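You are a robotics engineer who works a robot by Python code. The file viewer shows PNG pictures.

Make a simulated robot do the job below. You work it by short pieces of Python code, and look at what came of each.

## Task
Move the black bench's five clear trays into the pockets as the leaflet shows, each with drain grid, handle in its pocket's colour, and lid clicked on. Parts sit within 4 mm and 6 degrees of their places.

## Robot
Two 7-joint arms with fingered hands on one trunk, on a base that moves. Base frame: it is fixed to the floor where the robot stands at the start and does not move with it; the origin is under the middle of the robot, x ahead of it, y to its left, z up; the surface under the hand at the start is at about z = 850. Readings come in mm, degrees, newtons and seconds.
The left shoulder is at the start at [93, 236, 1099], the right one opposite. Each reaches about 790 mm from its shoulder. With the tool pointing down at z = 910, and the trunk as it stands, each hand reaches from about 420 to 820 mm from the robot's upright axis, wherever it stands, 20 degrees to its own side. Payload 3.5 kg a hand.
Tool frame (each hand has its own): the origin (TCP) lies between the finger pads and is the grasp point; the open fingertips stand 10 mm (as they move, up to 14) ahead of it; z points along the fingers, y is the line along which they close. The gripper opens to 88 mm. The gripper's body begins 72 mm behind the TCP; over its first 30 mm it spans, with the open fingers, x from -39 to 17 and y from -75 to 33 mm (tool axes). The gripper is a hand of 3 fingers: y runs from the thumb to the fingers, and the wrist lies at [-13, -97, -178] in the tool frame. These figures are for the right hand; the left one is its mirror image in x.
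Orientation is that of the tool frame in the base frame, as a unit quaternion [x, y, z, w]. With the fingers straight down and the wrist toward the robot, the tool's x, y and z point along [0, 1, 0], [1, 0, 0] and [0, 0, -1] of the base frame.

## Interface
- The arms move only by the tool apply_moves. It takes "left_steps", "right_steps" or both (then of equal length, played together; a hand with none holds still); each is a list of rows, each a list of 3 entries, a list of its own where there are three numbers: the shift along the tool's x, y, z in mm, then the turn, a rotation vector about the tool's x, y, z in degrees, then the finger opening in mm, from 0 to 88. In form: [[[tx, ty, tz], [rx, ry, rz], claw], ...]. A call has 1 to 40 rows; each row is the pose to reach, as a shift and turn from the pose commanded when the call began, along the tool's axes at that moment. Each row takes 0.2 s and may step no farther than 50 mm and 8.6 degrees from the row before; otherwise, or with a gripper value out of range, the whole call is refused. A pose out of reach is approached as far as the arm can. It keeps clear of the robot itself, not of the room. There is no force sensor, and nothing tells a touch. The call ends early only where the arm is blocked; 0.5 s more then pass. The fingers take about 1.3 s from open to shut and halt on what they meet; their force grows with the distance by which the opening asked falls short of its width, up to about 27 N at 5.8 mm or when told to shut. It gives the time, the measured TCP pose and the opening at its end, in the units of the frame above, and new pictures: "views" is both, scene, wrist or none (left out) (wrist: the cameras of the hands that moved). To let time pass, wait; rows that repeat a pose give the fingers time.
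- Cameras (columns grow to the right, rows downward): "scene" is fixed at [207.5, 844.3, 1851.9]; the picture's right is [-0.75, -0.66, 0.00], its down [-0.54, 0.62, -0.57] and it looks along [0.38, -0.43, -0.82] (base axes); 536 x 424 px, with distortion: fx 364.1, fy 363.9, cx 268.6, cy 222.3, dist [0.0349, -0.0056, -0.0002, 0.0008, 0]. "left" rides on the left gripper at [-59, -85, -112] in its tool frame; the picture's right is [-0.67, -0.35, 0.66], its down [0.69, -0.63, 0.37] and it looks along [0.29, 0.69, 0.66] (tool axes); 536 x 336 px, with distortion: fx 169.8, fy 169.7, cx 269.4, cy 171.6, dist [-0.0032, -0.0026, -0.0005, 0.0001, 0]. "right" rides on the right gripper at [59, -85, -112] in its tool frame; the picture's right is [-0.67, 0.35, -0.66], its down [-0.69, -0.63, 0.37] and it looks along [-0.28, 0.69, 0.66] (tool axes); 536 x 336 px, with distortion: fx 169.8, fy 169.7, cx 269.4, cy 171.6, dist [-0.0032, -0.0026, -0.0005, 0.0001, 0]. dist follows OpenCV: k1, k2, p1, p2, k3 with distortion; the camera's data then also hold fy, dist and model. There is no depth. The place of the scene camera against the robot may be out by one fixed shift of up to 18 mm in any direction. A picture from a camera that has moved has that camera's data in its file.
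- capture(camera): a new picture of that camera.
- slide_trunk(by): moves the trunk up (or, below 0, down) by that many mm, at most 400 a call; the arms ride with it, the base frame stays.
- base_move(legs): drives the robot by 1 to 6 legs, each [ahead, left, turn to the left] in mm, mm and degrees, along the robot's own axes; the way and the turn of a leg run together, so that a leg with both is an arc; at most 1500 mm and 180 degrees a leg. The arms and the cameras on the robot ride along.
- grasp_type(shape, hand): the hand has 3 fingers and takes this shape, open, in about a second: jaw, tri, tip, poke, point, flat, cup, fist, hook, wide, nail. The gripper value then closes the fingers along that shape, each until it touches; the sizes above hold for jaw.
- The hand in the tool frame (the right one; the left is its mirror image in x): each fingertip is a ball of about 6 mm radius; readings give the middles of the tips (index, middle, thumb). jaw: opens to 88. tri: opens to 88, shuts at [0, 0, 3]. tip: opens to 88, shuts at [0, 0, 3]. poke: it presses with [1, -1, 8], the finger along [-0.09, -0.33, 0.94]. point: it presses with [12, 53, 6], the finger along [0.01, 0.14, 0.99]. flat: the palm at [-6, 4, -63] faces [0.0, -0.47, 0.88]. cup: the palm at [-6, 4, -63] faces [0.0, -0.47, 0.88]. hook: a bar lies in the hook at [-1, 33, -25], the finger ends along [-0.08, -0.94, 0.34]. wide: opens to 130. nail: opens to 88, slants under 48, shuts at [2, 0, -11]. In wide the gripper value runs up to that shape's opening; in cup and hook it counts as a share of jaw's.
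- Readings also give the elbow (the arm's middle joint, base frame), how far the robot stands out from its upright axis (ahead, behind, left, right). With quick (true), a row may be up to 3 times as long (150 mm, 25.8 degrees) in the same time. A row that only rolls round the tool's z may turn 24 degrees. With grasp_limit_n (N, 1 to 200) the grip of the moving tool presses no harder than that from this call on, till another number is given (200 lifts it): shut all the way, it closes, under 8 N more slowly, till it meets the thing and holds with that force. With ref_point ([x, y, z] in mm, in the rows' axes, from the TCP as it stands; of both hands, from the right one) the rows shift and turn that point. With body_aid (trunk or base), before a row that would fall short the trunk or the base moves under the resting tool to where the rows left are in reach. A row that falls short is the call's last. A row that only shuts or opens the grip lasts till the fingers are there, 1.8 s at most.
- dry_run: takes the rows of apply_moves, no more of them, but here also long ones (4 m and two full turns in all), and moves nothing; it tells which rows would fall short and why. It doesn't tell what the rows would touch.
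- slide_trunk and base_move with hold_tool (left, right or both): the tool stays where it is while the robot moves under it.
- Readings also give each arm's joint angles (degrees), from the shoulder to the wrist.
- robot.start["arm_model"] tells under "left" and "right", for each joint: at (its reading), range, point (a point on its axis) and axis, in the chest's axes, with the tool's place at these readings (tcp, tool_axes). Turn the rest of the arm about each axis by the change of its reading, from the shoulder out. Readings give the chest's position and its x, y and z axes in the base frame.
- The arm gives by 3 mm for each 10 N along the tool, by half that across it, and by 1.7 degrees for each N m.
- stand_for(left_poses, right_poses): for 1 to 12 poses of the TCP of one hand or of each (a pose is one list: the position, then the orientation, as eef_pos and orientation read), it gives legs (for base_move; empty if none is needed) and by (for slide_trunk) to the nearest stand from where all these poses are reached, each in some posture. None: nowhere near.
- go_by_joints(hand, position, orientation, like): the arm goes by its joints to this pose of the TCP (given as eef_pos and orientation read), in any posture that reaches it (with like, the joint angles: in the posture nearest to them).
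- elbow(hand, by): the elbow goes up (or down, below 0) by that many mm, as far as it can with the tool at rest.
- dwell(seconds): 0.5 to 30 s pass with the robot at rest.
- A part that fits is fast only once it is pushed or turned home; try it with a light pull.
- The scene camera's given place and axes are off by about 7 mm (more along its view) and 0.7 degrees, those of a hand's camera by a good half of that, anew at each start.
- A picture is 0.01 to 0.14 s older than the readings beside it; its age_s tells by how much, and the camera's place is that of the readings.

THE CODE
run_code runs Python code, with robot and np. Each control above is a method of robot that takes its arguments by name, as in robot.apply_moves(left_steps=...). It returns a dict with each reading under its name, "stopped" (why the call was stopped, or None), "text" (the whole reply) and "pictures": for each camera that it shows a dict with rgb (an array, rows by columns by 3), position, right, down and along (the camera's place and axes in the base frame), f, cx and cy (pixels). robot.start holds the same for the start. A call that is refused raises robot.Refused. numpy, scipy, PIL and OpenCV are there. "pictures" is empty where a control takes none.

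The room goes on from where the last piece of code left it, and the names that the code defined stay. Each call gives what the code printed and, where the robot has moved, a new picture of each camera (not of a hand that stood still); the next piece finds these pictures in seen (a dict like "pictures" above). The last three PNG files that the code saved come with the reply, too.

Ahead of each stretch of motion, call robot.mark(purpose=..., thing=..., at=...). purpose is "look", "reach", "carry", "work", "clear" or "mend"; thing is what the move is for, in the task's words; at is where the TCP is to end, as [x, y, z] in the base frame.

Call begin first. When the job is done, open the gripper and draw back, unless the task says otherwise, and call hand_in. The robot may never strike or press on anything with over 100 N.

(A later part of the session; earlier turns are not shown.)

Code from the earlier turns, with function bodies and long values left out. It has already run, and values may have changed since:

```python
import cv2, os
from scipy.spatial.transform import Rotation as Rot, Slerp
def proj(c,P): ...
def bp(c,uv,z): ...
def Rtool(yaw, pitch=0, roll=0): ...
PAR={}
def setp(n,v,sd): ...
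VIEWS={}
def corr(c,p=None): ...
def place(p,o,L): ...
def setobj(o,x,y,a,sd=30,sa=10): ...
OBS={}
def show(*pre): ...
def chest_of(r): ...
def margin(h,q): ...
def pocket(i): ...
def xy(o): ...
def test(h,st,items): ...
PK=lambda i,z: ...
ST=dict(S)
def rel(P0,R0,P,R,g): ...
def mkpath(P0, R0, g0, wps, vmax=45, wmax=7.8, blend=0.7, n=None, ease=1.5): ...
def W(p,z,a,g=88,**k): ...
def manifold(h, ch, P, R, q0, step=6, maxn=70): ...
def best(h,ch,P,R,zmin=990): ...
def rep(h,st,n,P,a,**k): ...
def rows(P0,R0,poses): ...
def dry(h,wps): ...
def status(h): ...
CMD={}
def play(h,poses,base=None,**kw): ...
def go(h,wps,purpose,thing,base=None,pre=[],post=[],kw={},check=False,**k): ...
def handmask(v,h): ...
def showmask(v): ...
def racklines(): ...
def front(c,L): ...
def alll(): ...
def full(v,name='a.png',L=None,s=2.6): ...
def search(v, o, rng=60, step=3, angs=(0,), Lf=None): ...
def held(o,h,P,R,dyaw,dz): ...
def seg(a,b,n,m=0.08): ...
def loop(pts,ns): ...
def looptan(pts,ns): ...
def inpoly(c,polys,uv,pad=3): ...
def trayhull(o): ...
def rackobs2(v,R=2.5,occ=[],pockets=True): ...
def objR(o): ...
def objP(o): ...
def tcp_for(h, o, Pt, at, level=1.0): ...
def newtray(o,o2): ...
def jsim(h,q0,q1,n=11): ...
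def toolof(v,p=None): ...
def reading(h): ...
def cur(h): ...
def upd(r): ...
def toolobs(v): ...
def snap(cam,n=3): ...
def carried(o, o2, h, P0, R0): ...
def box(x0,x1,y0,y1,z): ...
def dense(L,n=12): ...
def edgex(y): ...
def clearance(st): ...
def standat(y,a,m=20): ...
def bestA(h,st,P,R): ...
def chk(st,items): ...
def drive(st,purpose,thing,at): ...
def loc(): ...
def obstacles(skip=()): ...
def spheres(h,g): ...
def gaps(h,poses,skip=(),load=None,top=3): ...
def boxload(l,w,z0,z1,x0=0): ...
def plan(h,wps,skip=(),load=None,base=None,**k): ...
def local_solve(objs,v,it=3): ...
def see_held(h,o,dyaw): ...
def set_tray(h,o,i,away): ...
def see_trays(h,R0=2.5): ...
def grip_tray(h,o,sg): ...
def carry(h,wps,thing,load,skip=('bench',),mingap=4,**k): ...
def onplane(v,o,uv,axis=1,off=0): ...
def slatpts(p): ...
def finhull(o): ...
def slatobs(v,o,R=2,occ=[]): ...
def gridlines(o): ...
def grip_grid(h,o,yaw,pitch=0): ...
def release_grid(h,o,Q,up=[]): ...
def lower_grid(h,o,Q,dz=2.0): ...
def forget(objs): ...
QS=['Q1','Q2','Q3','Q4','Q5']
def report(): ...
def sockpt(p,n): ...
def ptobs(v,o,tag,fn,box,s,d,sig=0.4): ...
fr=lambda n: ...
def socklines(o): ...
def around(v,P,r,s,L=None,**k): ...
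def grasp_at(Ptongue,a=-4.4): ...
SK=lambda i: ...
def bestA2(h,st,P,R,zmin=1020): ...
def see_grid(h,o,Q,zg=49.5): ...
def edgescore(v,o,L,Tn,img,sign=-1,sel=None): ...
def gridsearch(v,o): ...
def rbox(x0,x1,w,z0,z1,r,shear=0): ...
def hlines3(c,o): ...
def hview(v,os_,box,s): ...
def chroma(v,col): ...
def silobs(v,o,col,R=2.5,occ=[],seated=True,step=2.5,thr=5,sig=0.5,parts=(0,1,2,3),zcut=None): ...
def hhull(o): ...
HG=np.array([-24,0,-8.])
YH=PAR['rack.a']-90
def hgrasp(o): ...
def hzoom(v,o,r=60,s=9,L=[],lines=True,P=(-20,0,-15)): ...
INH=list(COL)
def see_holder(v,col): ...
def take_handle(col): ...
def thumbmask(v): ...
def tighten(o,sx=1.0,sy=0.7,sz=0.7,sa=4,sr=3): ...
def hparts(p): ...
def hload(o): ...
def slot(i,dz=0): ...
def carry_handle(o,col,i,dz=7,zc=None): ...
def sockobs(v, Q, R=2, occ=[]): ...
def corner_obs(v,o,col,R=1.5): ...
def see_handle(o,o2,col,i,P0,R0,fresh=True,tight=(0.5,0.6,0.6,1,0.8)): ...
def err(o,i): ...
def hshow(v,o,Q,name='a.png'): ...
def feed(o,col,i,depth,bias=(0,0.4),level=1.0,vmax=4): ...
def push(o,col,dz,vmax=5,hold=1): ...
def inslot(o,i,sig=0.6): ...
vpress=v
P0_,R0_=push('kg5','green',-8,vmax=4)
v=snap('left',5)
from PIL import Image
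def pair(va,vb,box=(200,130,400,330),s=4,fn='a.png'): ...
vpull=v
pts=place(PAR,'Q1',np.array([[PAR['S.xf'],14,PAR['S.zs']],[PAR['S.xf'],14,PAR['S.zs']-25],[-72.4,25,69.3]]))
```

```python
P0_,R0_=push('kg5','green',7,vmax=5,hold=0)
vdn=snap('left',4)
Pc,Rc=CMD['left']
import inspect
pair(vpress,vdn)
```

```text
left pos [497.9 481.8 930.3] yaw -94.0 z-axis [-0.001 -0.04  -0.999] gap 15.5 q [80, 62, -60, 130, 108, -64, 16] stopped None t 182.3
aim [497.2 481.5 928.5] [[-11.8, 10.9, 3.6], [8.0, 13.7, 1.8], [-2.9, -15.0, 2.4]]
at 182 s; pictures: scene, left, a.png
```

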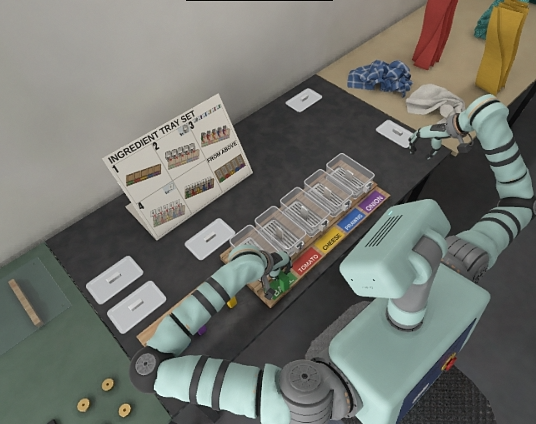

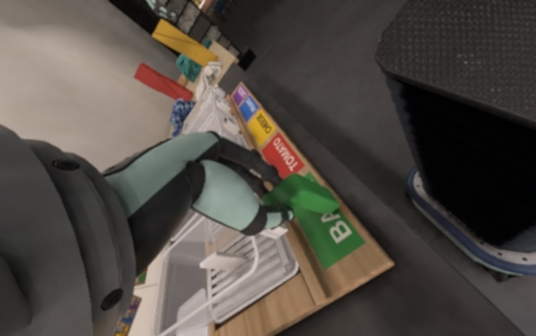

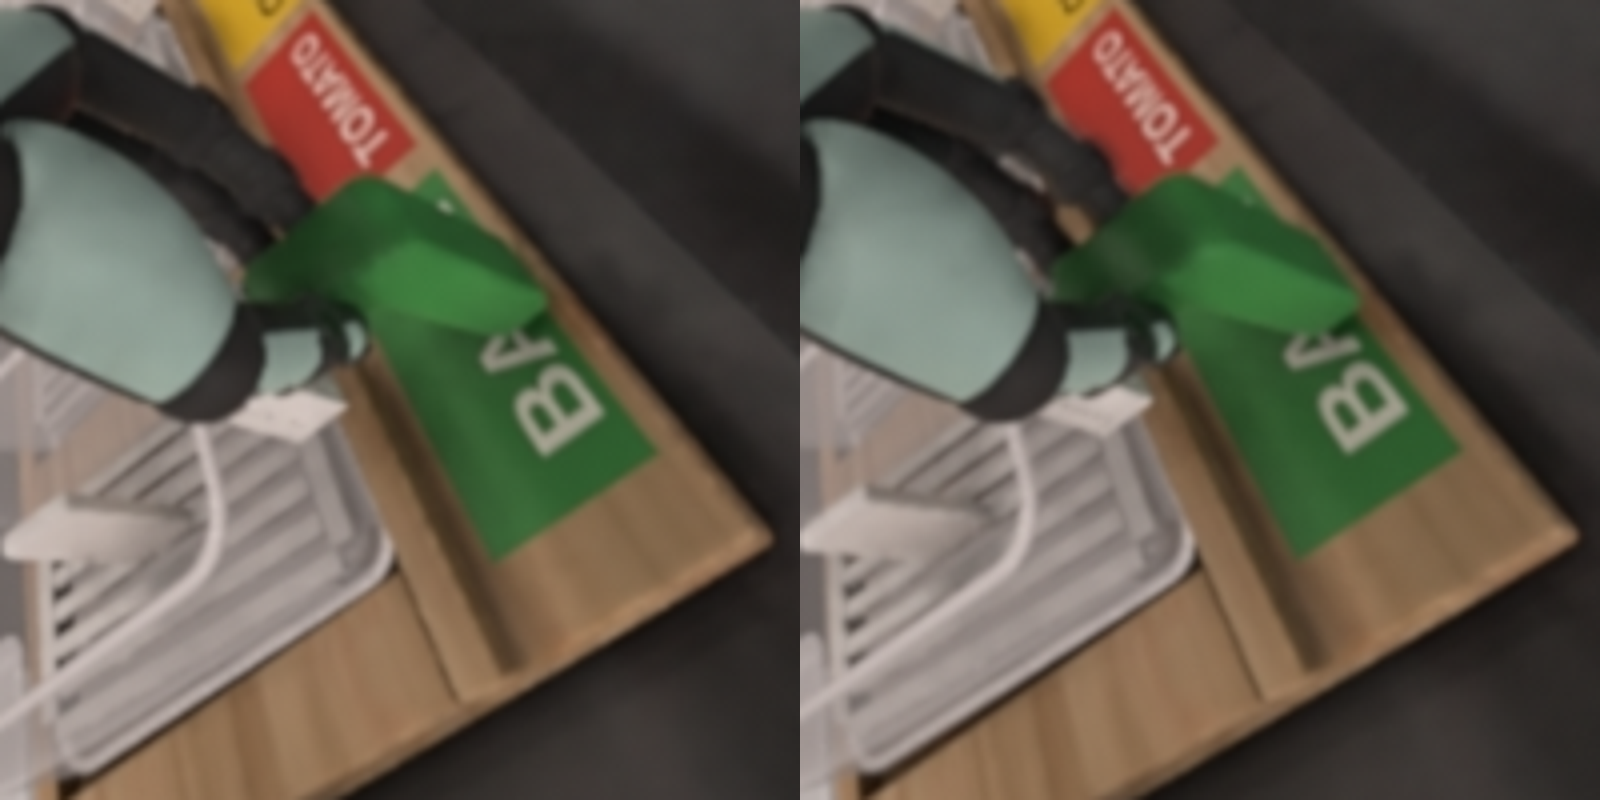

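```python
Pc,Rc=CMD['left']
Pr=Pc+[0,0,1.2]
go('left',[(Pr+[0,0,14],Rc,40),(Pr+[4,16,48],Rtool(YH),40)],'clear','green handle',base=CMD['left'],pre=[(Pr,Rc,38)],vmax=25,ease=1)
v=snap('left',5);thumbmask(v)
full(v) if False else None
setobj('G1',*slot(1)[:2],PAR['Q1.a'],2,3);setp('G1.z',936.5,3);setp('G1.rx',0,3);setp('G1.ry',0,4);inslot('G1',1)
hshow(v,'G1','Q1')
```

```text
left pos [501.5 497.1 978.5] yaw -94.5 z-axis [ 0.004 -0.    -1.   ] gap 39.2 q [87, 66, -57, 129, 120, -70, 15] stopped None t 184.0
at 185 s; pictures: scene, left, a.png
```

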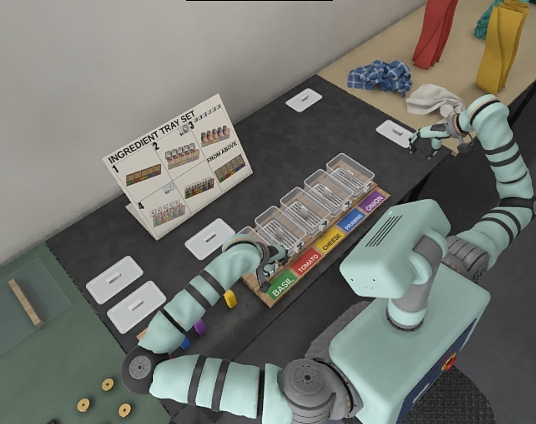

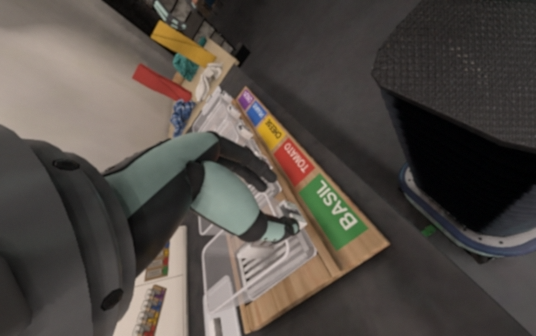

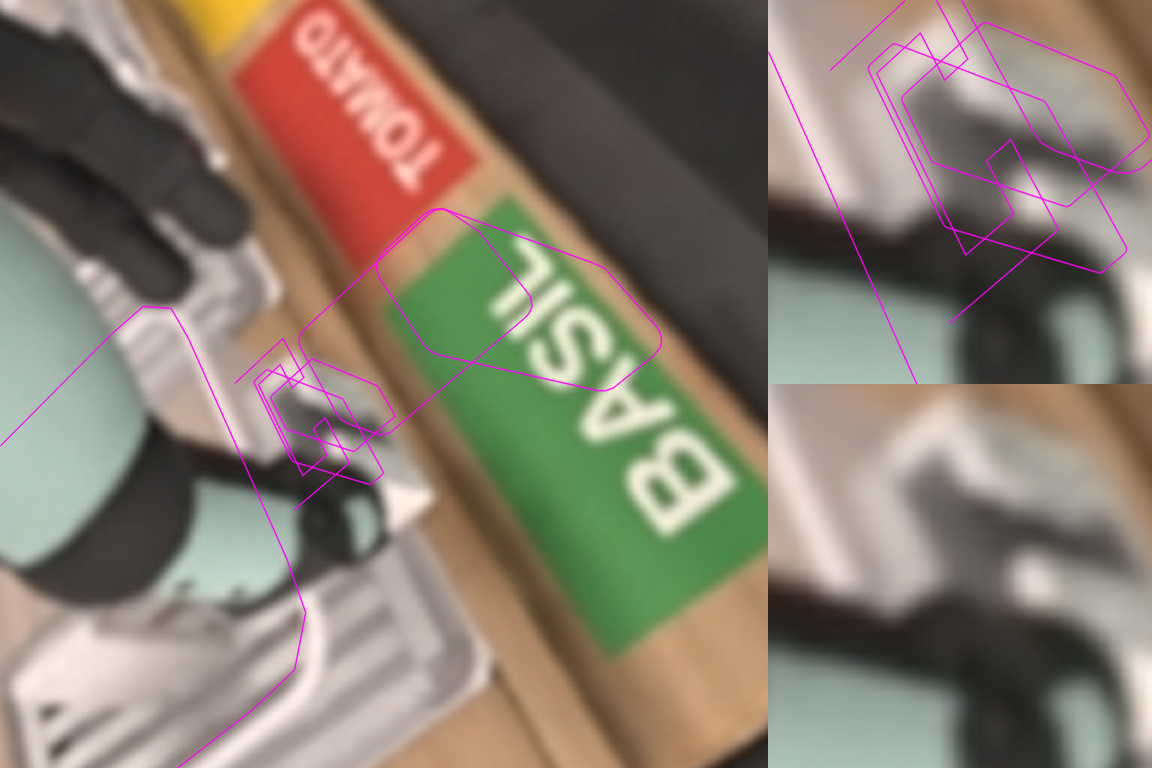

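```python
vfall=v
def crop(vn,box,s,gain=1.0):
    im=VIEWS[vn]['rgb'] if isinstance(vn,str) else vn
    return Image.fromarray(np.clip(im*gain,0,255).astype(np.uint8)).crop(box).resize(((box[2]-box[0])*s,(box[3]-box[1])*s),Image.BICUBIC)
crop(v,(380,180,500,290),9,2.2).save('a.png')
vs=snap('scene');crop(vs,(180,200,536,424),3,1.6).save('b.png')
vr=snap('right',3);crop(vr,(0,0,536,336),2,1.6).save('c.png')
c=corr(v);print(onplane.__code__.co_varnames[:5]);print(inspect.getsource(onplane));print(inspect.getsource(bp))
print([k for k in VIEWS][-16:])
```

```text
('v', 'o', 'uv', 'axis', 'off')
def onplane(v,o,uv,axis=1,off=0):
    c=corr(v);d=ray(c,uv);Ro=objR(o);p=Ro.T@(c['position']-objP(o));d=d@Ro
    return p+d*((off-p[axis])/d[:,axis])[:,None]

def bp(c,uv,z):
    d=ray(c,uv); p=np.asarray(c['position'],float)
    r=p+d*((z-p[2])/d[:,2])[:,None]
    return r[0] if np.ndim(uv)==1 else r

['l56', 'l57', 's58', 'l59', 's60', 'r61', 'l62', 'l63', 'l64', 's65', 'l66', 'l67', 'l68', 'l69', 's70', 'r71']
at 185 s; pictures: a.png, b.png, c.png
```

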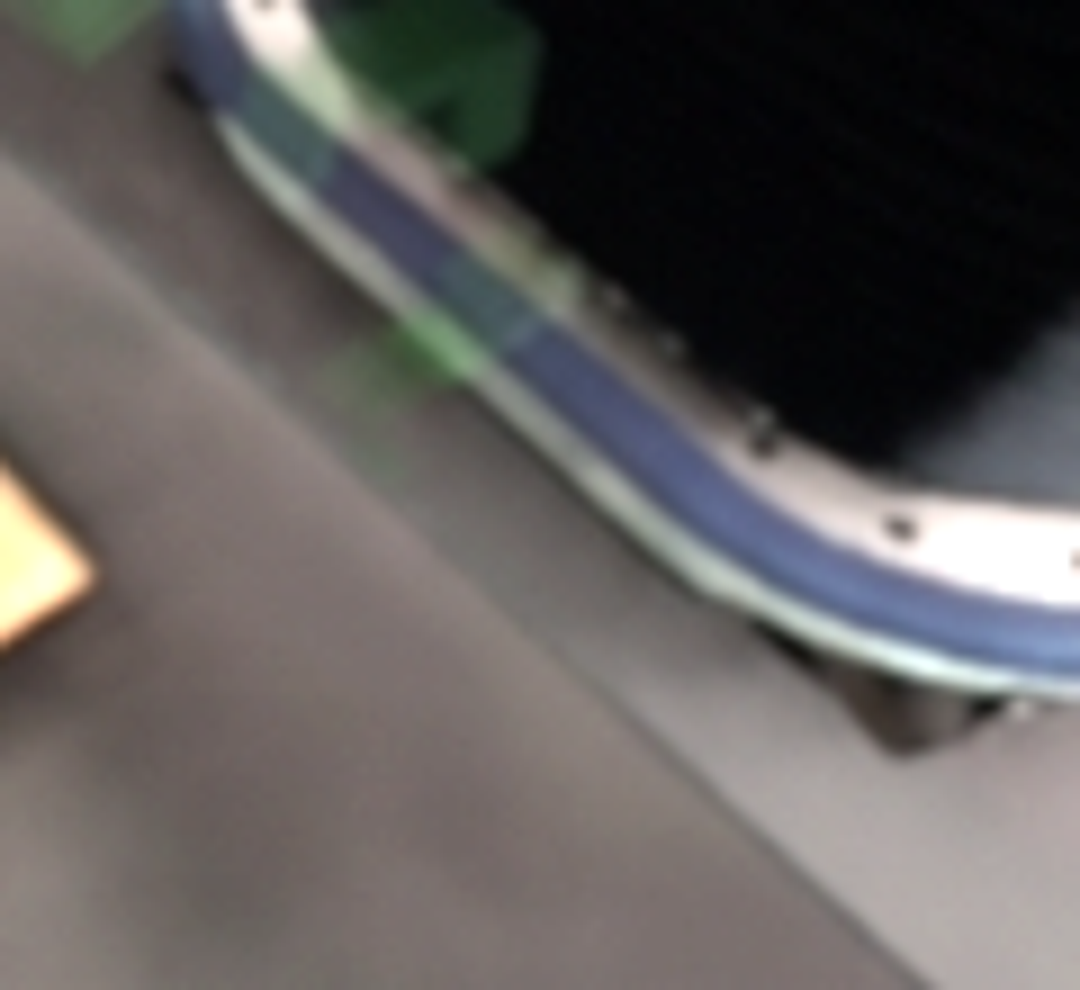

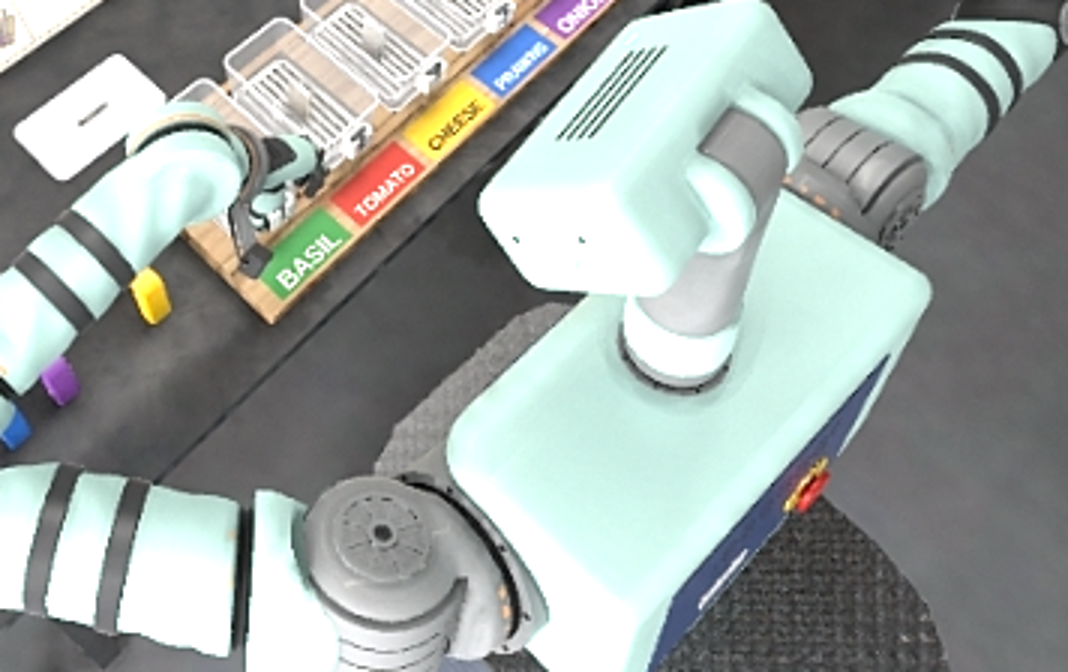

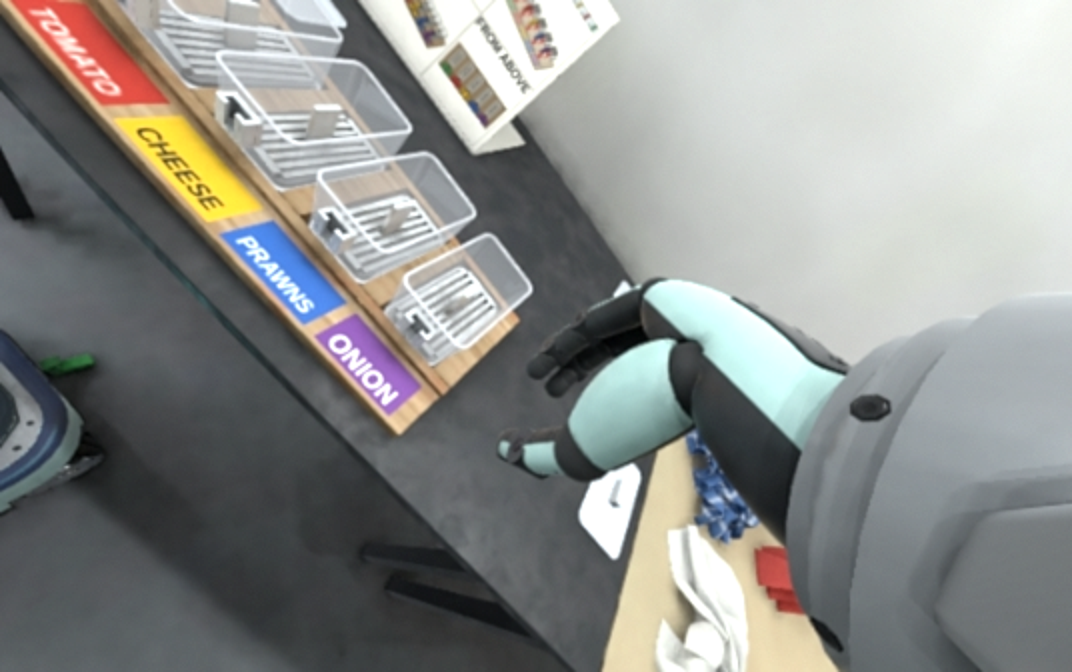

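```python
vl=snap('left',5);vr=snap('right',5)
a=crop(vl,(400,205,470,265),12,2.5);b=crop(vr,(0,155,70,215),12,2.2)
im=Image.new('RGB',(1680,720));im.paste(a,(0,0));im.paste(b,(840,0));im.save('a.png')
print(bp(corr(vl),np.array([428,231.]),12),bp(corr(vr),np.array([35,182.]),12))
print({k:(v_ if not isinstance(v_,(dict,)) else '..') for k,v_ in ST.items() if k not in('text','pictures')})
print(robot.start['text'][:3000])
```

```text
[376.14404643 481.77409056  12.        ] [388.79198749 483.40323671  12.        ]
{'stopped': None, 'clock': 184.0, 'left_eef_pos': [501.5, 497.1, 978.5], 'left_orientation': [0.999, -0.039, 0.002, 0.0], 'left_finger_gap': 39.2, 'left_shape': 'jaw', 'left_fingertips': [[-6.1, 25.9, 4.4], [9.6, 25.7, 3.2], [0.0, -27.3, 2.8]], 'left_joint angles': [87.0, 65.8, -57.3, 129.1, 119.8, -69.5, 15.2], 'left_elbow': [495.5, 879.3, 1122.1], 'right_eef_pos': [394.8, -24.3, 1083.9], 'right_orientation': [0.681, 0.732, -0.002, 0.0], 'right_finger_gap': 28.3, 'right_shape': 'jaw', 'right_fingertips': [[5.1, 20.8, 3.4], [-8.4, 20.5, 4.8], [0.3, -20.9, 3.2]], 'right_joint angles': [-4.6, 77.7, 63.7, 114.5, 139.6, -125.3, 48.5], 'right_elbow': [102.9, -50.5, 1051.7], 'trunk travel left (down, up)': [-175.0, 279.0], 'robot x, y, heading': [119.0, 492.8, -8.0], 'stands out': [436.0, 262.0, 497.0, 604.0], 'chest position': [149.5, 488.9, 1095.5], 'chest axes': [[0.9689, -0.1372, -0.2061], [0.1404, 0.9901, 0.001], [0.2039, -0.0299, 0.9785]], 'arm_model': '..', "right joints allow a turn about the tool's z of": [90.0, -40.0], "left joints allow a turn about the tool's z of": [60.0, -160.0], 'cut short': 'leg 1', 'stopped in row 8 (right hand)': 'the arm was blocked; the commanded pose is now the measured one'}
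clock: 0.0
left_eef_pos: [514.2, 223.6, 1089.0]
left_orientation: [0.707, 0.707, -0.001, 0.0]
left_finger_gap: 87.7
left_shape: jaw
left_fingertips: [[-4.9, 48.5, 2.8], [8.7, 49.9, 2.8], [-0.3, -50.2, 1.2]]
left_joint angles: [80.4, 68.1, -27.8, 115.6, 118.1, -130.0, 102.7]
left_elbow: [303.2, 451.7, 1114.1]
right_eef_pos: [534.1, -185.8, 1165.3]
right_orientation: [0.707, 0.707, -0.001, 0.0]
right_finger_gap: 87.3
right_shape: jaw
right_fingertips: [[4.4, 48.9, 2.6], [-8.4, 49.5, 3.5], [-0.6, -50.2, 1.5]]
right_joint angles: [122.1, 73.4, -71.8, 102.4, -124.5, 105.5, -155.8]
right_elbow: [284.7, -425.0, 1251.6]
trunk travel left (down, up): [-175.0, 280.0]
robot x, y, heading: [1.7, 0.3, 0.2]
stands out: [598.0, 230.0, 528.0, 489.0]
chest position: [36.6, 0.6, 1093.9]
chest axes: [[0.978, 0.0, -0.2086], [0.0, 1.0, -0.0002], [0.2086, 0.0002, 0.978]]
at 185 s; pictures: a.png
```

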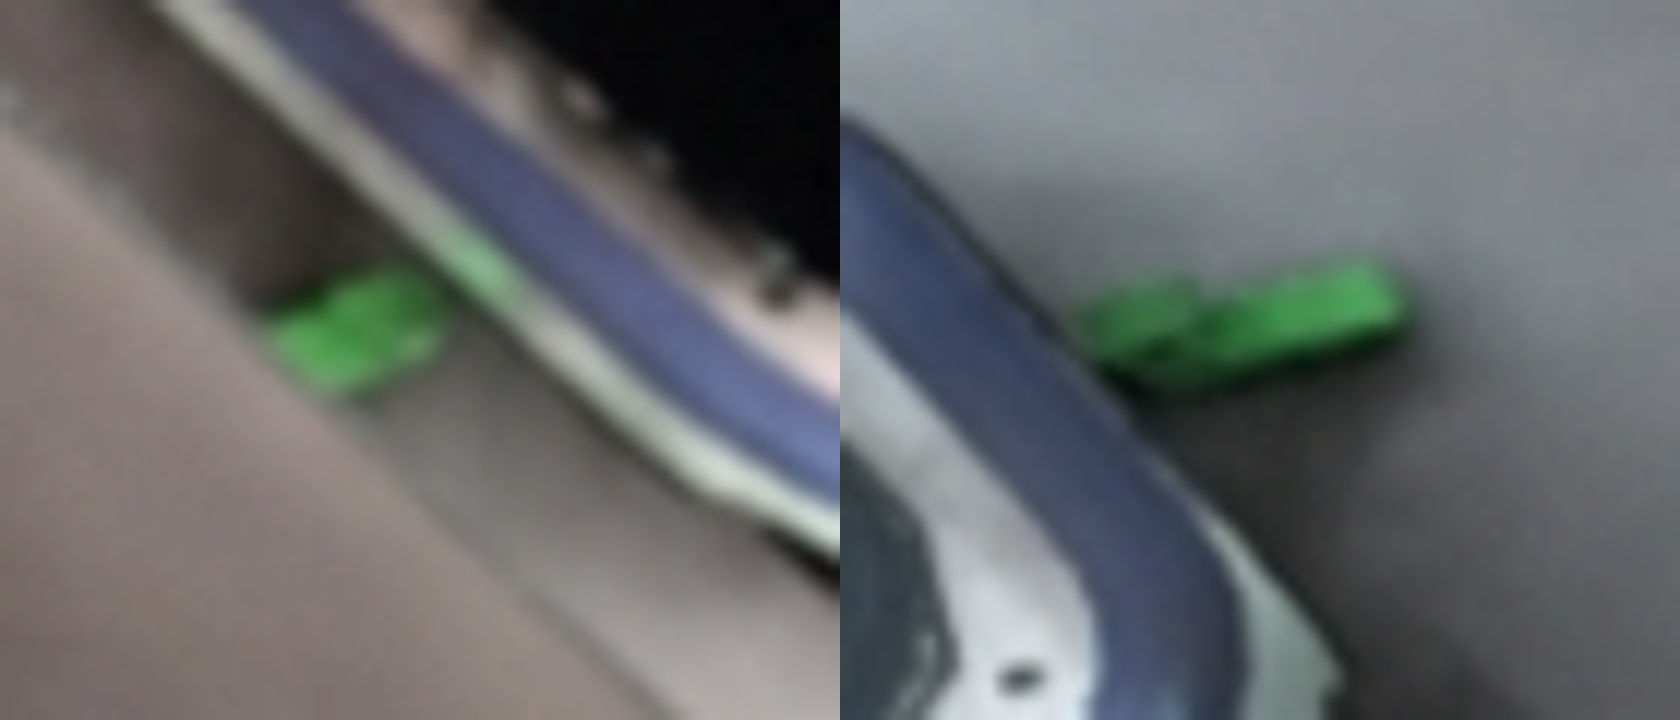

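```python
def quat(R): return [float(x) for x in Rot.from_matrix(R).as_quat()]
import itertools
for z in (15,60,120,180,250,320):
    out=[]
    for yaw,pitch in ((0,0),(-90,0),(90,0),(180,0),(0,30),(0,-30)):
        try:
            r=robot.stand_for(left_poses=[[380.,482.,float(z)]+quat(Rtool(yaw,pitch))])
            out.append((yaw,pitch,r.get('legs'),r.get('by')))
        except Exception as e: out.append((yaw,pitch,str(e)[:80]))
    print(z,out)
print(r['text'])
```

```text
15 [(0, 0, None, None), (-90, 0, None, None), (90, 0, None, None), (180, 0, None, None), (0, 30, None, None), (0, -30, None, None)]
60 [(0, 0, None, None), (-90, 0, None, None), (90, 0, None, None), (180, 0, None, None), (0, 30, None, None), (0, -30, None, None)]
120 [(0, 0, None, None), (-90, 0, None, None), (90, 0, None, None), (180, 0, None, None), (0, 30, None, None), (0, -30, None, None)]
180 [(0, 0, None, None), (-90, 0, None, None), (90, 0, None, None), (180, 0, None, None), (0, 30, None, None), (0, -30, None, None)]
250 [(0, 0, [[0.0, -225.0, 0.0]], -100.0), (-90, 0, [[75.0, -225.0, 0.0]], -100.0), (90, 0, [[75.0, -300.0, 0.0]], -100.0), (180, 0, [[150.0, -225.0, 0.0]], -100.0), (0, 30, [[75.0, -225.0, 0.0]], -100.0), (0, -30, None, None)]
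320 [(0, 0, [[0.0, -225.0, 0.0]], -100.0), (-90, 0, [], -100.0), (90, 0, [[75.0, -300.0, 0.0]], -100.0), (180, 0, [[150.0, -225.0, 0.0]], -100.0), (0, 30, [[0.0, -225.0, 0.0]], -100.0), (0, -30, [[-75.0, -225.0, 0.0]], -100.0)]
legs: [[-75.0, -225.0, 0.0]]
by: -100.0
at 185 s; pictures: scene
```

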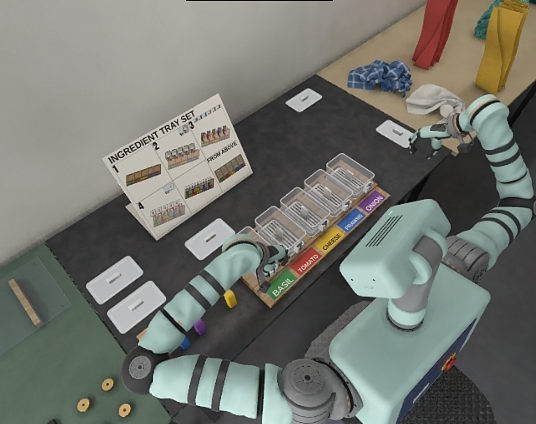

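```python
names=['l59','l62','l63','l64','l66','l67','l68',vl]
ims=[]
for q in names:
    print(q,toolof(q)[0].round(1),VIEWS[q]['tips'].tolist())
    ims.append(np.array(crop(q,(240,160,345,255),4,1.3)))
Image.fromarray(np.vstack([np.hstack(ims[:4]),np.hstack(ims[4:])])).save('a.png')
ims=[np.array(crop(q,(250,205,310,255),9,1.2)) for q in ['l62','l63','l64','l66','l67','l68']]
Image.fromarray(np.vstack([np.hstack(ims[:3]),np.hstack(ims[3:])])).save('b.png')
crop(vl,(250,185,330,255),12,1.2).save('c.png')
```

```text
l59 [586.9 670.5 953.2] [[-4.2, 13.1, 3.0], [8.6, 15.0, 3.0], [-0.1, -14.9, 2.2]]
l62 [496.2 480.5 961.5] [[-6.0, 13.0, 2.5], [9.8, 14.4, 3.1], [0.8, -15.1, 2.0]]
l63 [497.9 481.3 948.8] [[-6.0, 13.0, 2.5], [9.8, 14.4, 3.1], [0.4, -15.5, 2.0]]
l64 [497.  480.6 931.2] [[-3.6, 13.2, 3.4], [9.1, 14.2, 3.1], [0.4, -15.5, 2.0]]
l66 [496.2 481.1 929.6] [[-6.5, 12.8, 2.9], [7.8, 14.1, 2.1], [-1.0, -15.3, 1.6]]
l67 [497.4 481.2 936.2] [[-4.8, 13.8, 3.0], [9.2, 13.9, 2.5], [-0.3, -14.7, 1.3]]
l68 [497.3 480.8 929.2] [[-11.8, 10.9, 3.6], [8.0, 13.7, 1.8], [-2.9, -15.0, 2.4]]
l72 [501.5 498.  977. ] [[-6.1, 25.9, 4.4], [9.6, 25.7, 3.2], [0.0, -27.3, 2.8]]
at 185 s; pictures: a.png, b.png, c.png
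```

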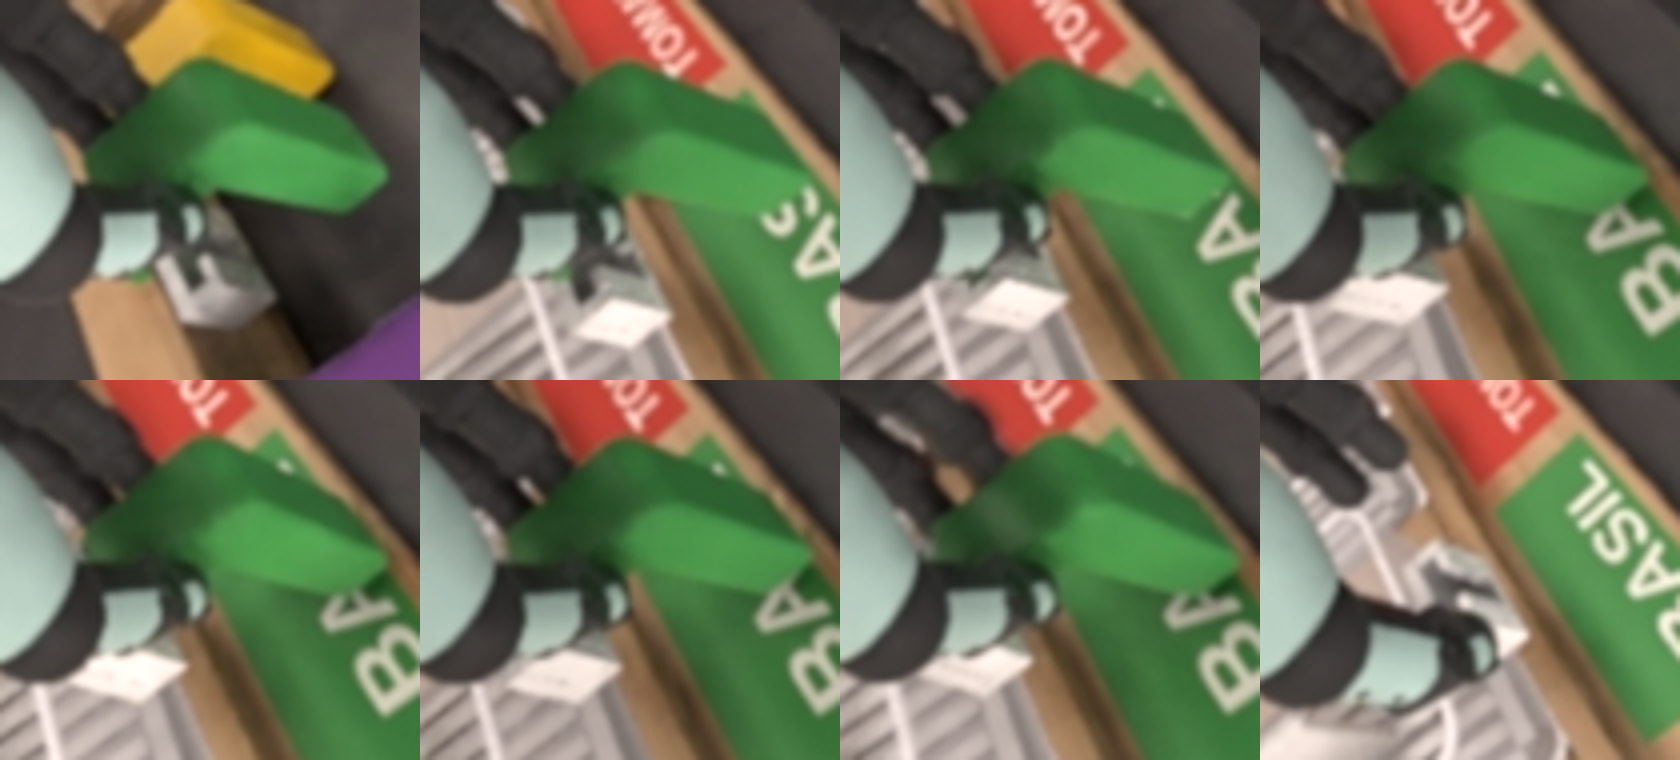

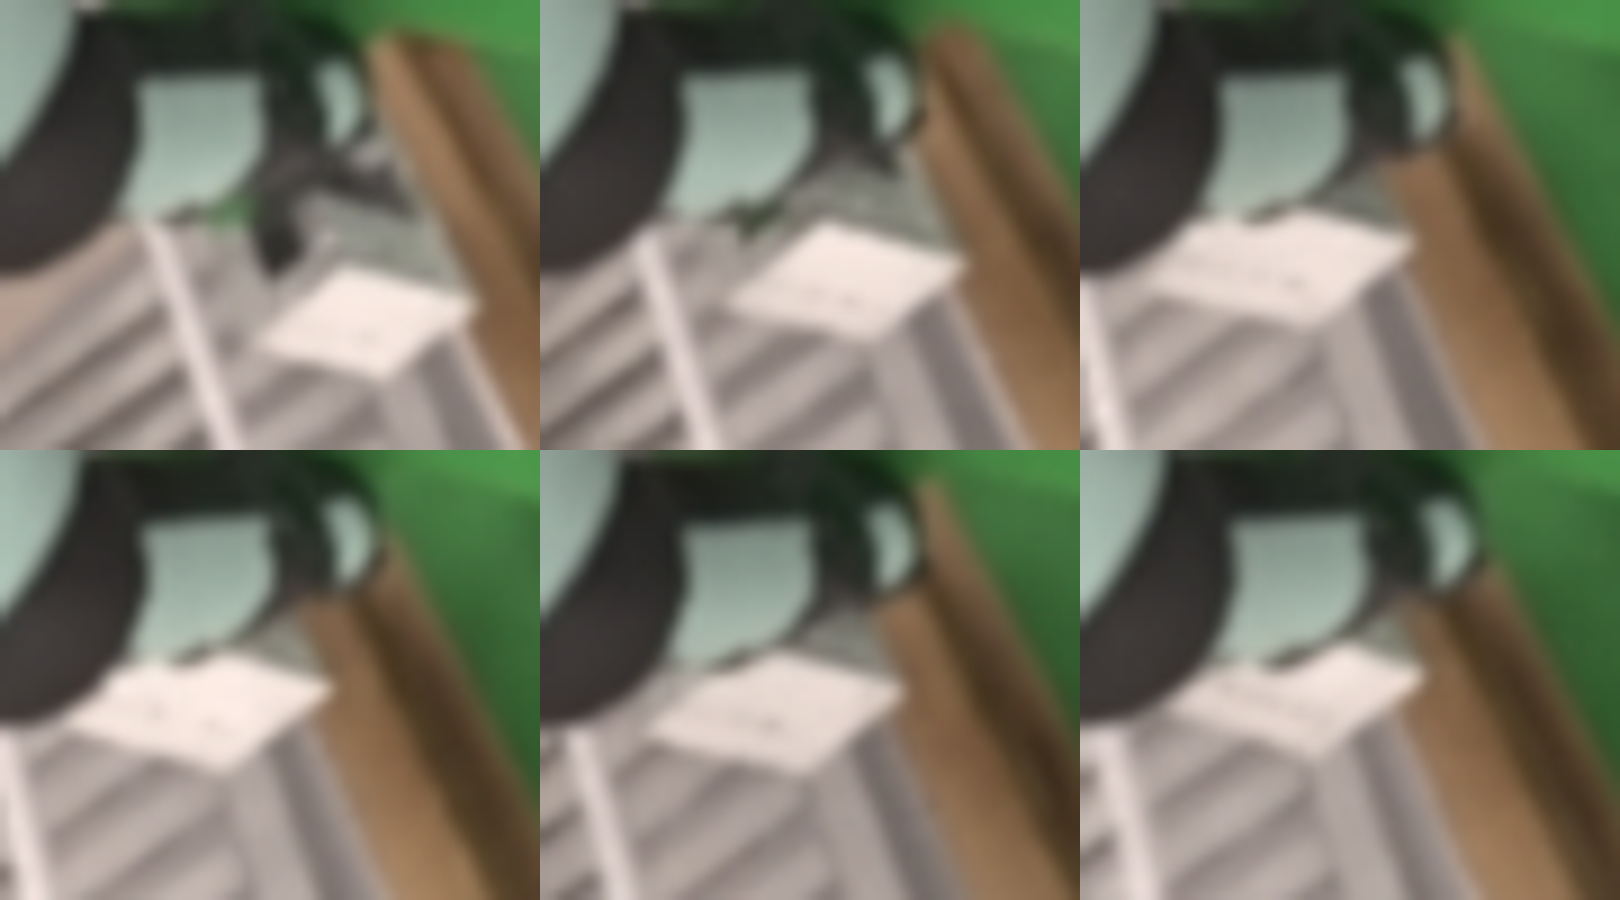

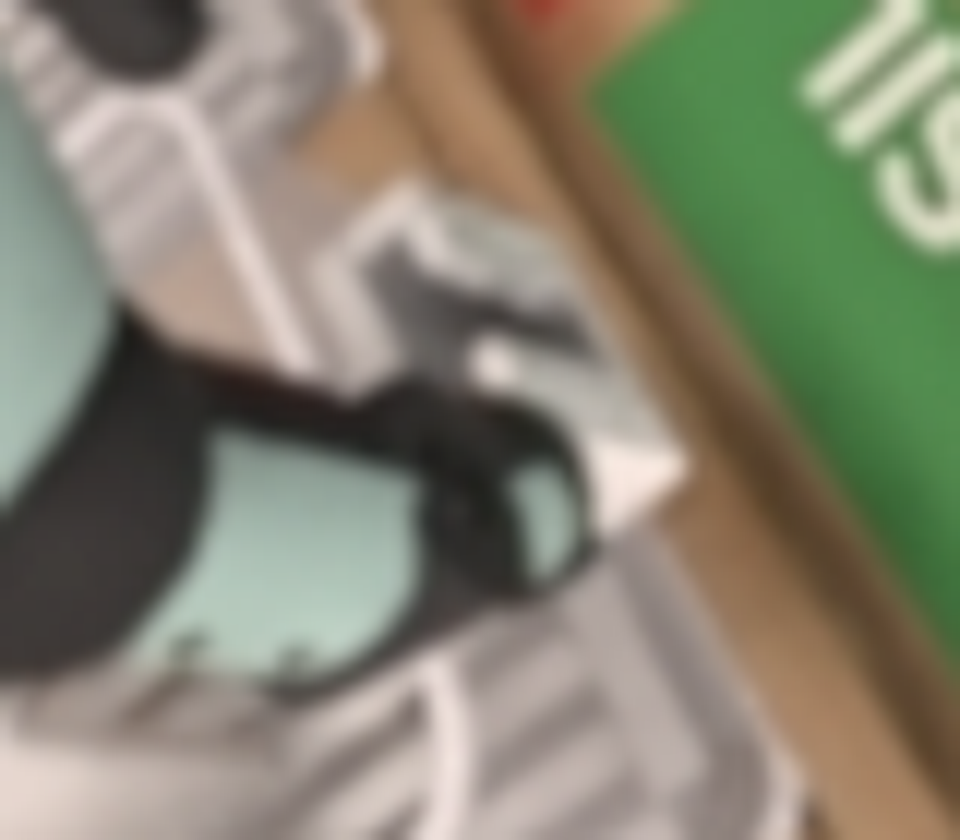

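```python
uv=np.array([(258,345),(345,267),(478,302),(385,380)])/9+[250,205]-0.5
print(onplane('l62','Q1',uv,1,15.2).round(1))
uv=np.array([(728,302),(825,222),(968,265),(868,340)])-[540,0];uv=uv/9+[250,205]-0.5
print(onplane('l63','Q1',uv,1,15.2).round(1))
am=robot.start['arm_model']['left'];print(am)
print([k for k in PAR if k.startswith('T.') or k.startswith('K.') or k.startswith('H.')],[ (k,round(float(PAR[k]),1)) for k in PAR if k[1]=='.' and k[0] not in 'SN'])
```

```text
[[-72.5  15.2  60. ]
 [-87.1  15.2  61.4]
 [-87.3  15.2  36.3]
 [-71.1  15.2  34.7]]
[[-73.8  15.2  61.5]
 [-88.1  15.2  61.4]
 [-87.6  15.2  35.8]
 [-72.4  15.2  36.5]]
{'at': [80.41, 68.06, -27.77, 115.65, 118.05, -129.99, 102.72], 'range': [[-66.0, 170.0], [-23.0, 147.0], [-147.0, 147.0], [2.0, 144.0], [-164.0, 164.0], [-164.0, 164.0], [-172.0, 172.0]], 'point': [[35.7, 172.8, 0.6], [55.2, 235.3, 16.5], [111.4, 305.1, 28.4], [256.9, 452.8, 76.0], [296.1, 392.8, 139.9], [331.6, 236.6, 249.9], [373.3, 236.6, 214.0]], 'axis': [[0.0011, -0.9553, -0.2957], [0.1631, -0.2915, 0.9426], [-0.6217, -0.7722, -0.1313], [0.6019, -0.3638, -0.7109], [-0.1827, 0.8039, -0.5661], [-0.9306, 0.1906, -0.3126], [-0.757, -0.0002, 0.6534]], 'slides': [False, False, False, False, False, False, False], 'tcp': [463.9, 223.9, 96.6], 'tool_axes': [[-0.0002, 1.0, 0.0001], [0.9774, 0.0001, 0.2113], [0.2113, 0.0001, -0.9774]]}
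['K.pitch', 'K.pw', 'K.pl', 'K.t', 'K.h', 'K.lb', 'K.lf', 'K.lw', 'K.bk', 'K.hw', 'K.fr', 'K.fw', 'T.lb', 'T.wb', 'T.lt', 'T.wt', 'T.H', 'T.rb', 'T.rt'] [('K.pitch', 110.1), ('K.pw', 82.5), ('K.pl', 143.1), ('K.t', 16.4), ('K.h', 25.4), ('K.lb', -89.5), ('K.lf', -135.0), ('K.lw', 97.8), ('K.bk', 83.0), ('K.hw', 289.0), ('K.fr', -139.7), ('K.fw', 82.0), ('T.lb', 135.1), ('T.wb', 76.0), ('T.lt', 144.8), ('T.wt', 85.0), ('T.H', 69.3), ('T.rb', 11.7), ('T.rt', 11.7), ('D.l', 150.0), ('D.w', 90.6), ('D.r', 13.7), ('D.h', 5.9), ('G.l', 129.0), ('G.w', 69.5), ('G.h', 6.8), ('G.p', 10.3), ('G.sw', 6.5), ('G.t', 6.9)]
at 185 s; pictures: none, as the robot has not moved
```

```python
def cap_n(cam,n):
    return snap(cam,n)
vl=snap('left',12);vr=snap('right',12)
cl,cr=corr(vl),corr(vr)
def green(vn):
    im=VIEWS[vn]['rgb'].astype(float);return (im[...,1]-0.5*(im[...,0]+im[...,2]))/(im.mean(-1)+12)
gl,gr=green(vl),green(vr)
a=cv2.resize(np.clip(gl[212:252,408:448]*250,0,255).astype(np.uint8),None,fx=20,fy=20,interpolation=cv2.INTER_CUBIC)
b=cv2.resize(np.clip(gr[162:202,14:54]*250,0,255).astype(np.uint8),None,fx=20,fy=20,interpolation=cv2.INTER_CUBIC)
Image.fromarray(np.hstack([a,b])).save('a.png')
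a=crop(vl,(408,212,448,252),20,3);b=crop(vr,(14,162,54,202),20,2.6)
Image.fromarray(np.hstack([a,b])).save('b.png')
for c,uv in ((cl,(428,231)),(cr,(35,182))):
    p=bp(c,np.array(uv,float),12);print(c['position'].round(),p.round(),[(proj(c,p[None]+d)-proj(c,p[None])).round(1).tolist() for d in np.eye(3)*50])
```

```text
[ 452.  588. 1088.] [376. 482.  12.] [[[-9.2, 7.1]], [[12.1, 9.4]], [[-0.5, -1.5]]]
[ 300.   31. 1200.] [389. 483.  12.] [[[14.3, -6.7]], [[-10.5, -8.2]], [[-3.0, -3.8]]]
at 185 s; pictures: a.png, b.png
```

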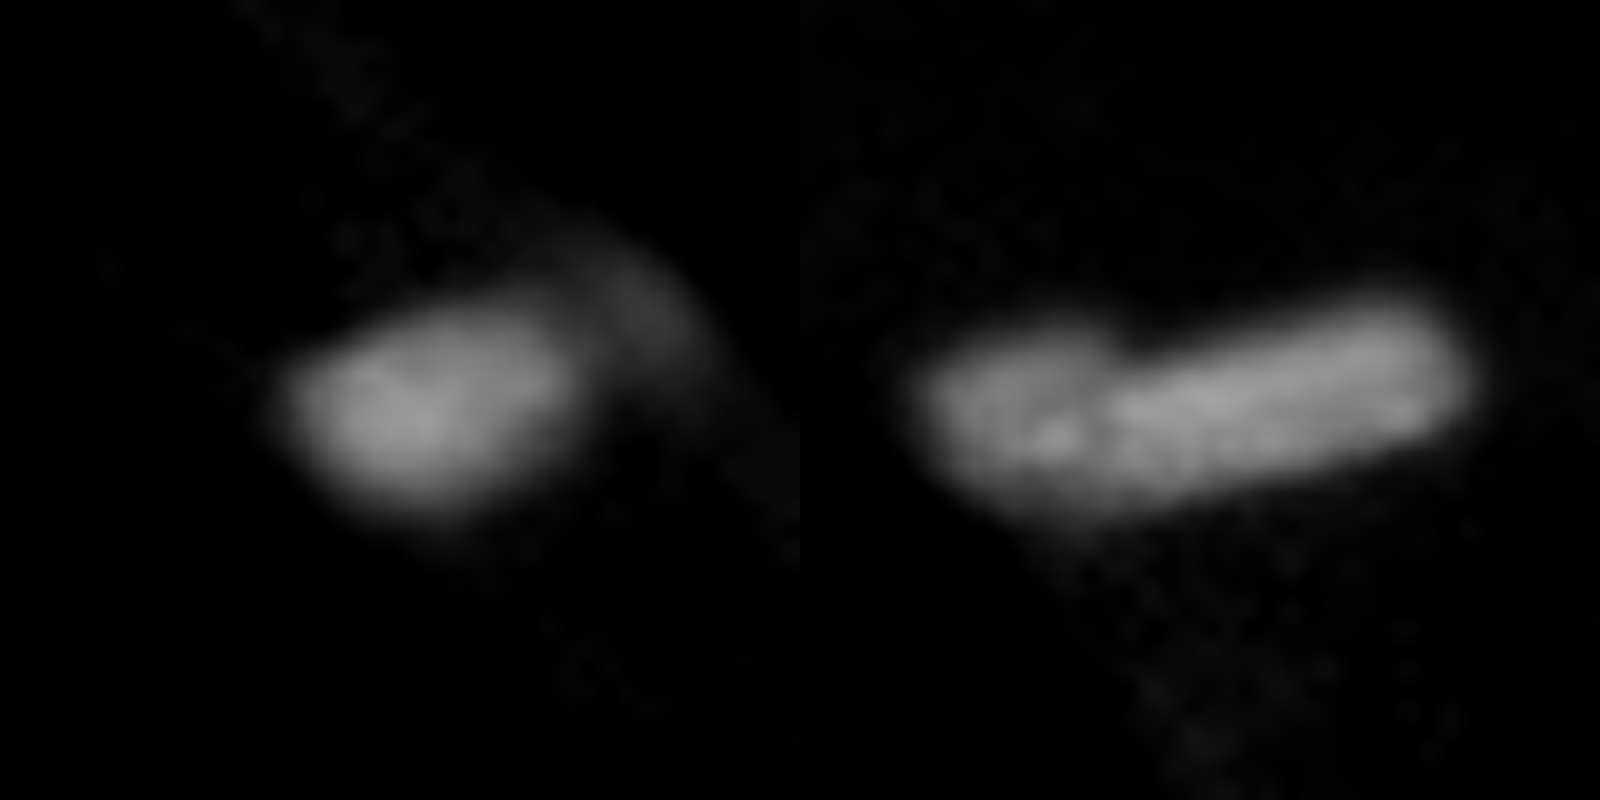

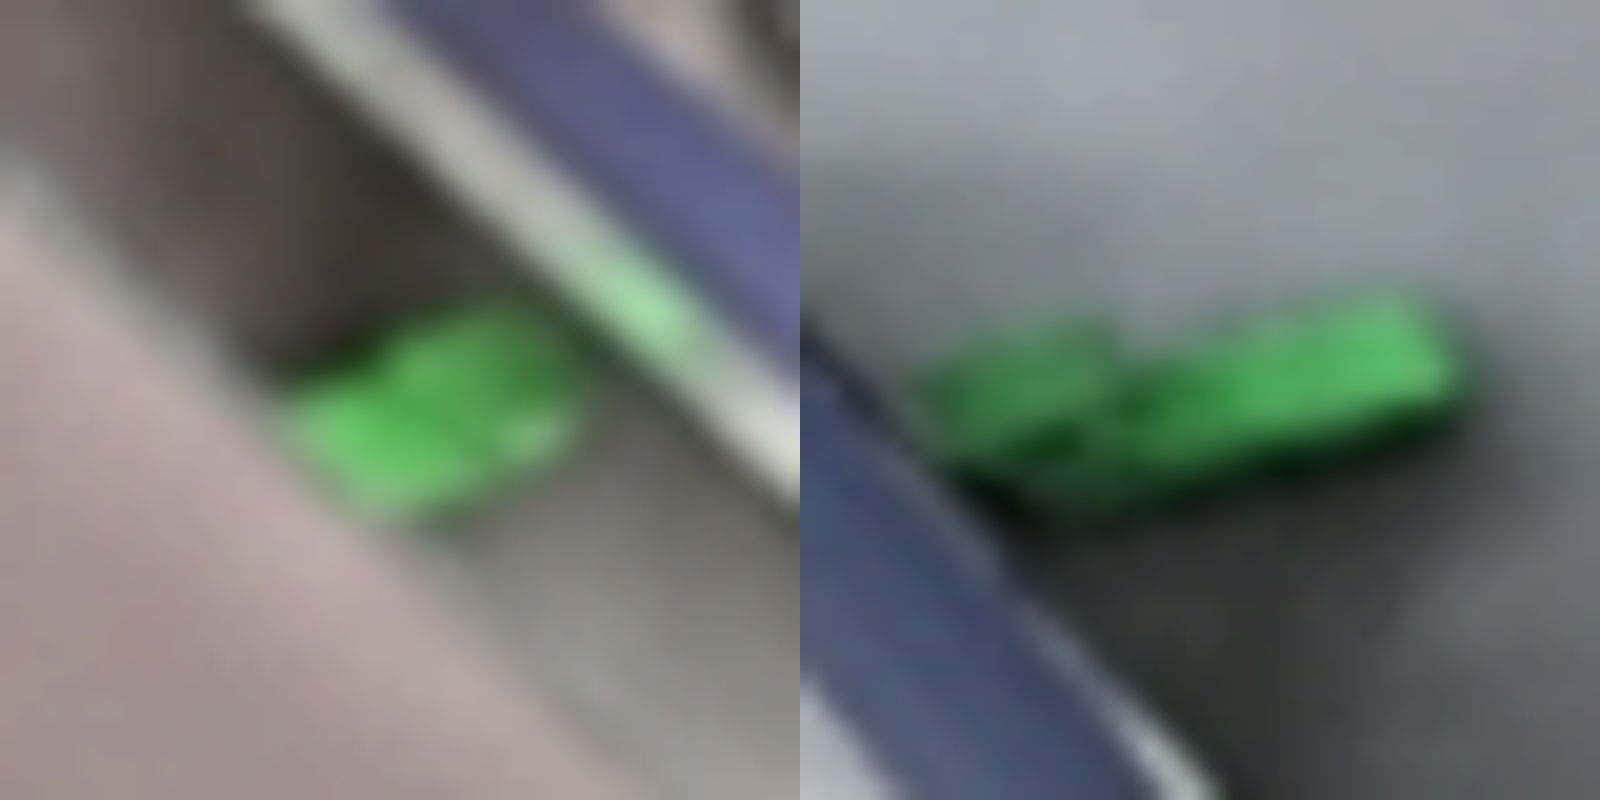

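```python
forget(['G1','kg5']) 
for k in [k for k in OBS if k[0]=='tie']: del OBS[k]
o='Hred';hv=W(hgrasp(o),940,YH,40)
wps=[W((530,640),990,YH,40),W(hv[0][:2]+[-8,-40],972,YH,40),hv]
ps=plan('left',wps);print(hv[0],INH)
```

```text
10 rows every row is in reach [('holder', (np.float64(12.1), 9, 0)), ('Q1', (np.float64(33.1), 0, 4)), ('Q1s', (np.float64(33.8), 0, 4))]
[599.72044175 835.51902963 940.        ] ['red', 'blue', 'purple', 'yellow']
at 185 s; pictures: scene
```

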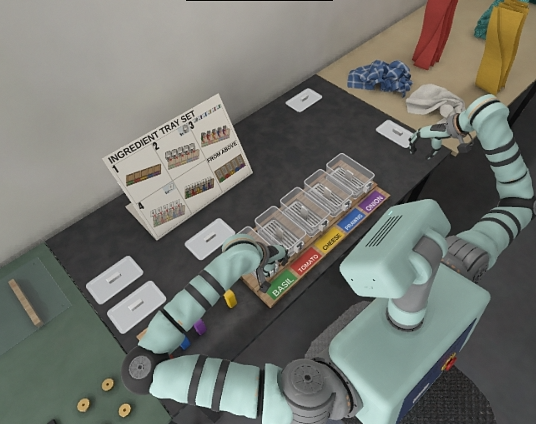

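```python
go('left',wps,'reach','red handle')
v=snap('left',4);see_holder(v,'red');hshow(v,'Hred','Q1');print(ST['left_elbow'],HG)
```

```text
left pos [600.4 834.5 942.4] yaw -94.4 z-axis [-0.004  0.    -1.   ] gap 39.7 q [41, 100, -32, 95, 165, -92, -54] stopped None t 187.5
Hred. x=622.71(0.29) y=832.95(0.27) a=-5.23(0.57) z=919.75(0.43) rx=-0.26(0.38) ry=-1.98(0.33)
l76. t0=0.10(0.42) r0=0.07(0.05) t1=0.46(0.41) r1=-0.02(0.09) t2=0.95(0.43) r2=-0.03(0.09)
43 0.51
[339.9, 997.1, 1142.9] [-24.   0.  -8.]
at 187 s; pictures: scene, left, a.png
```

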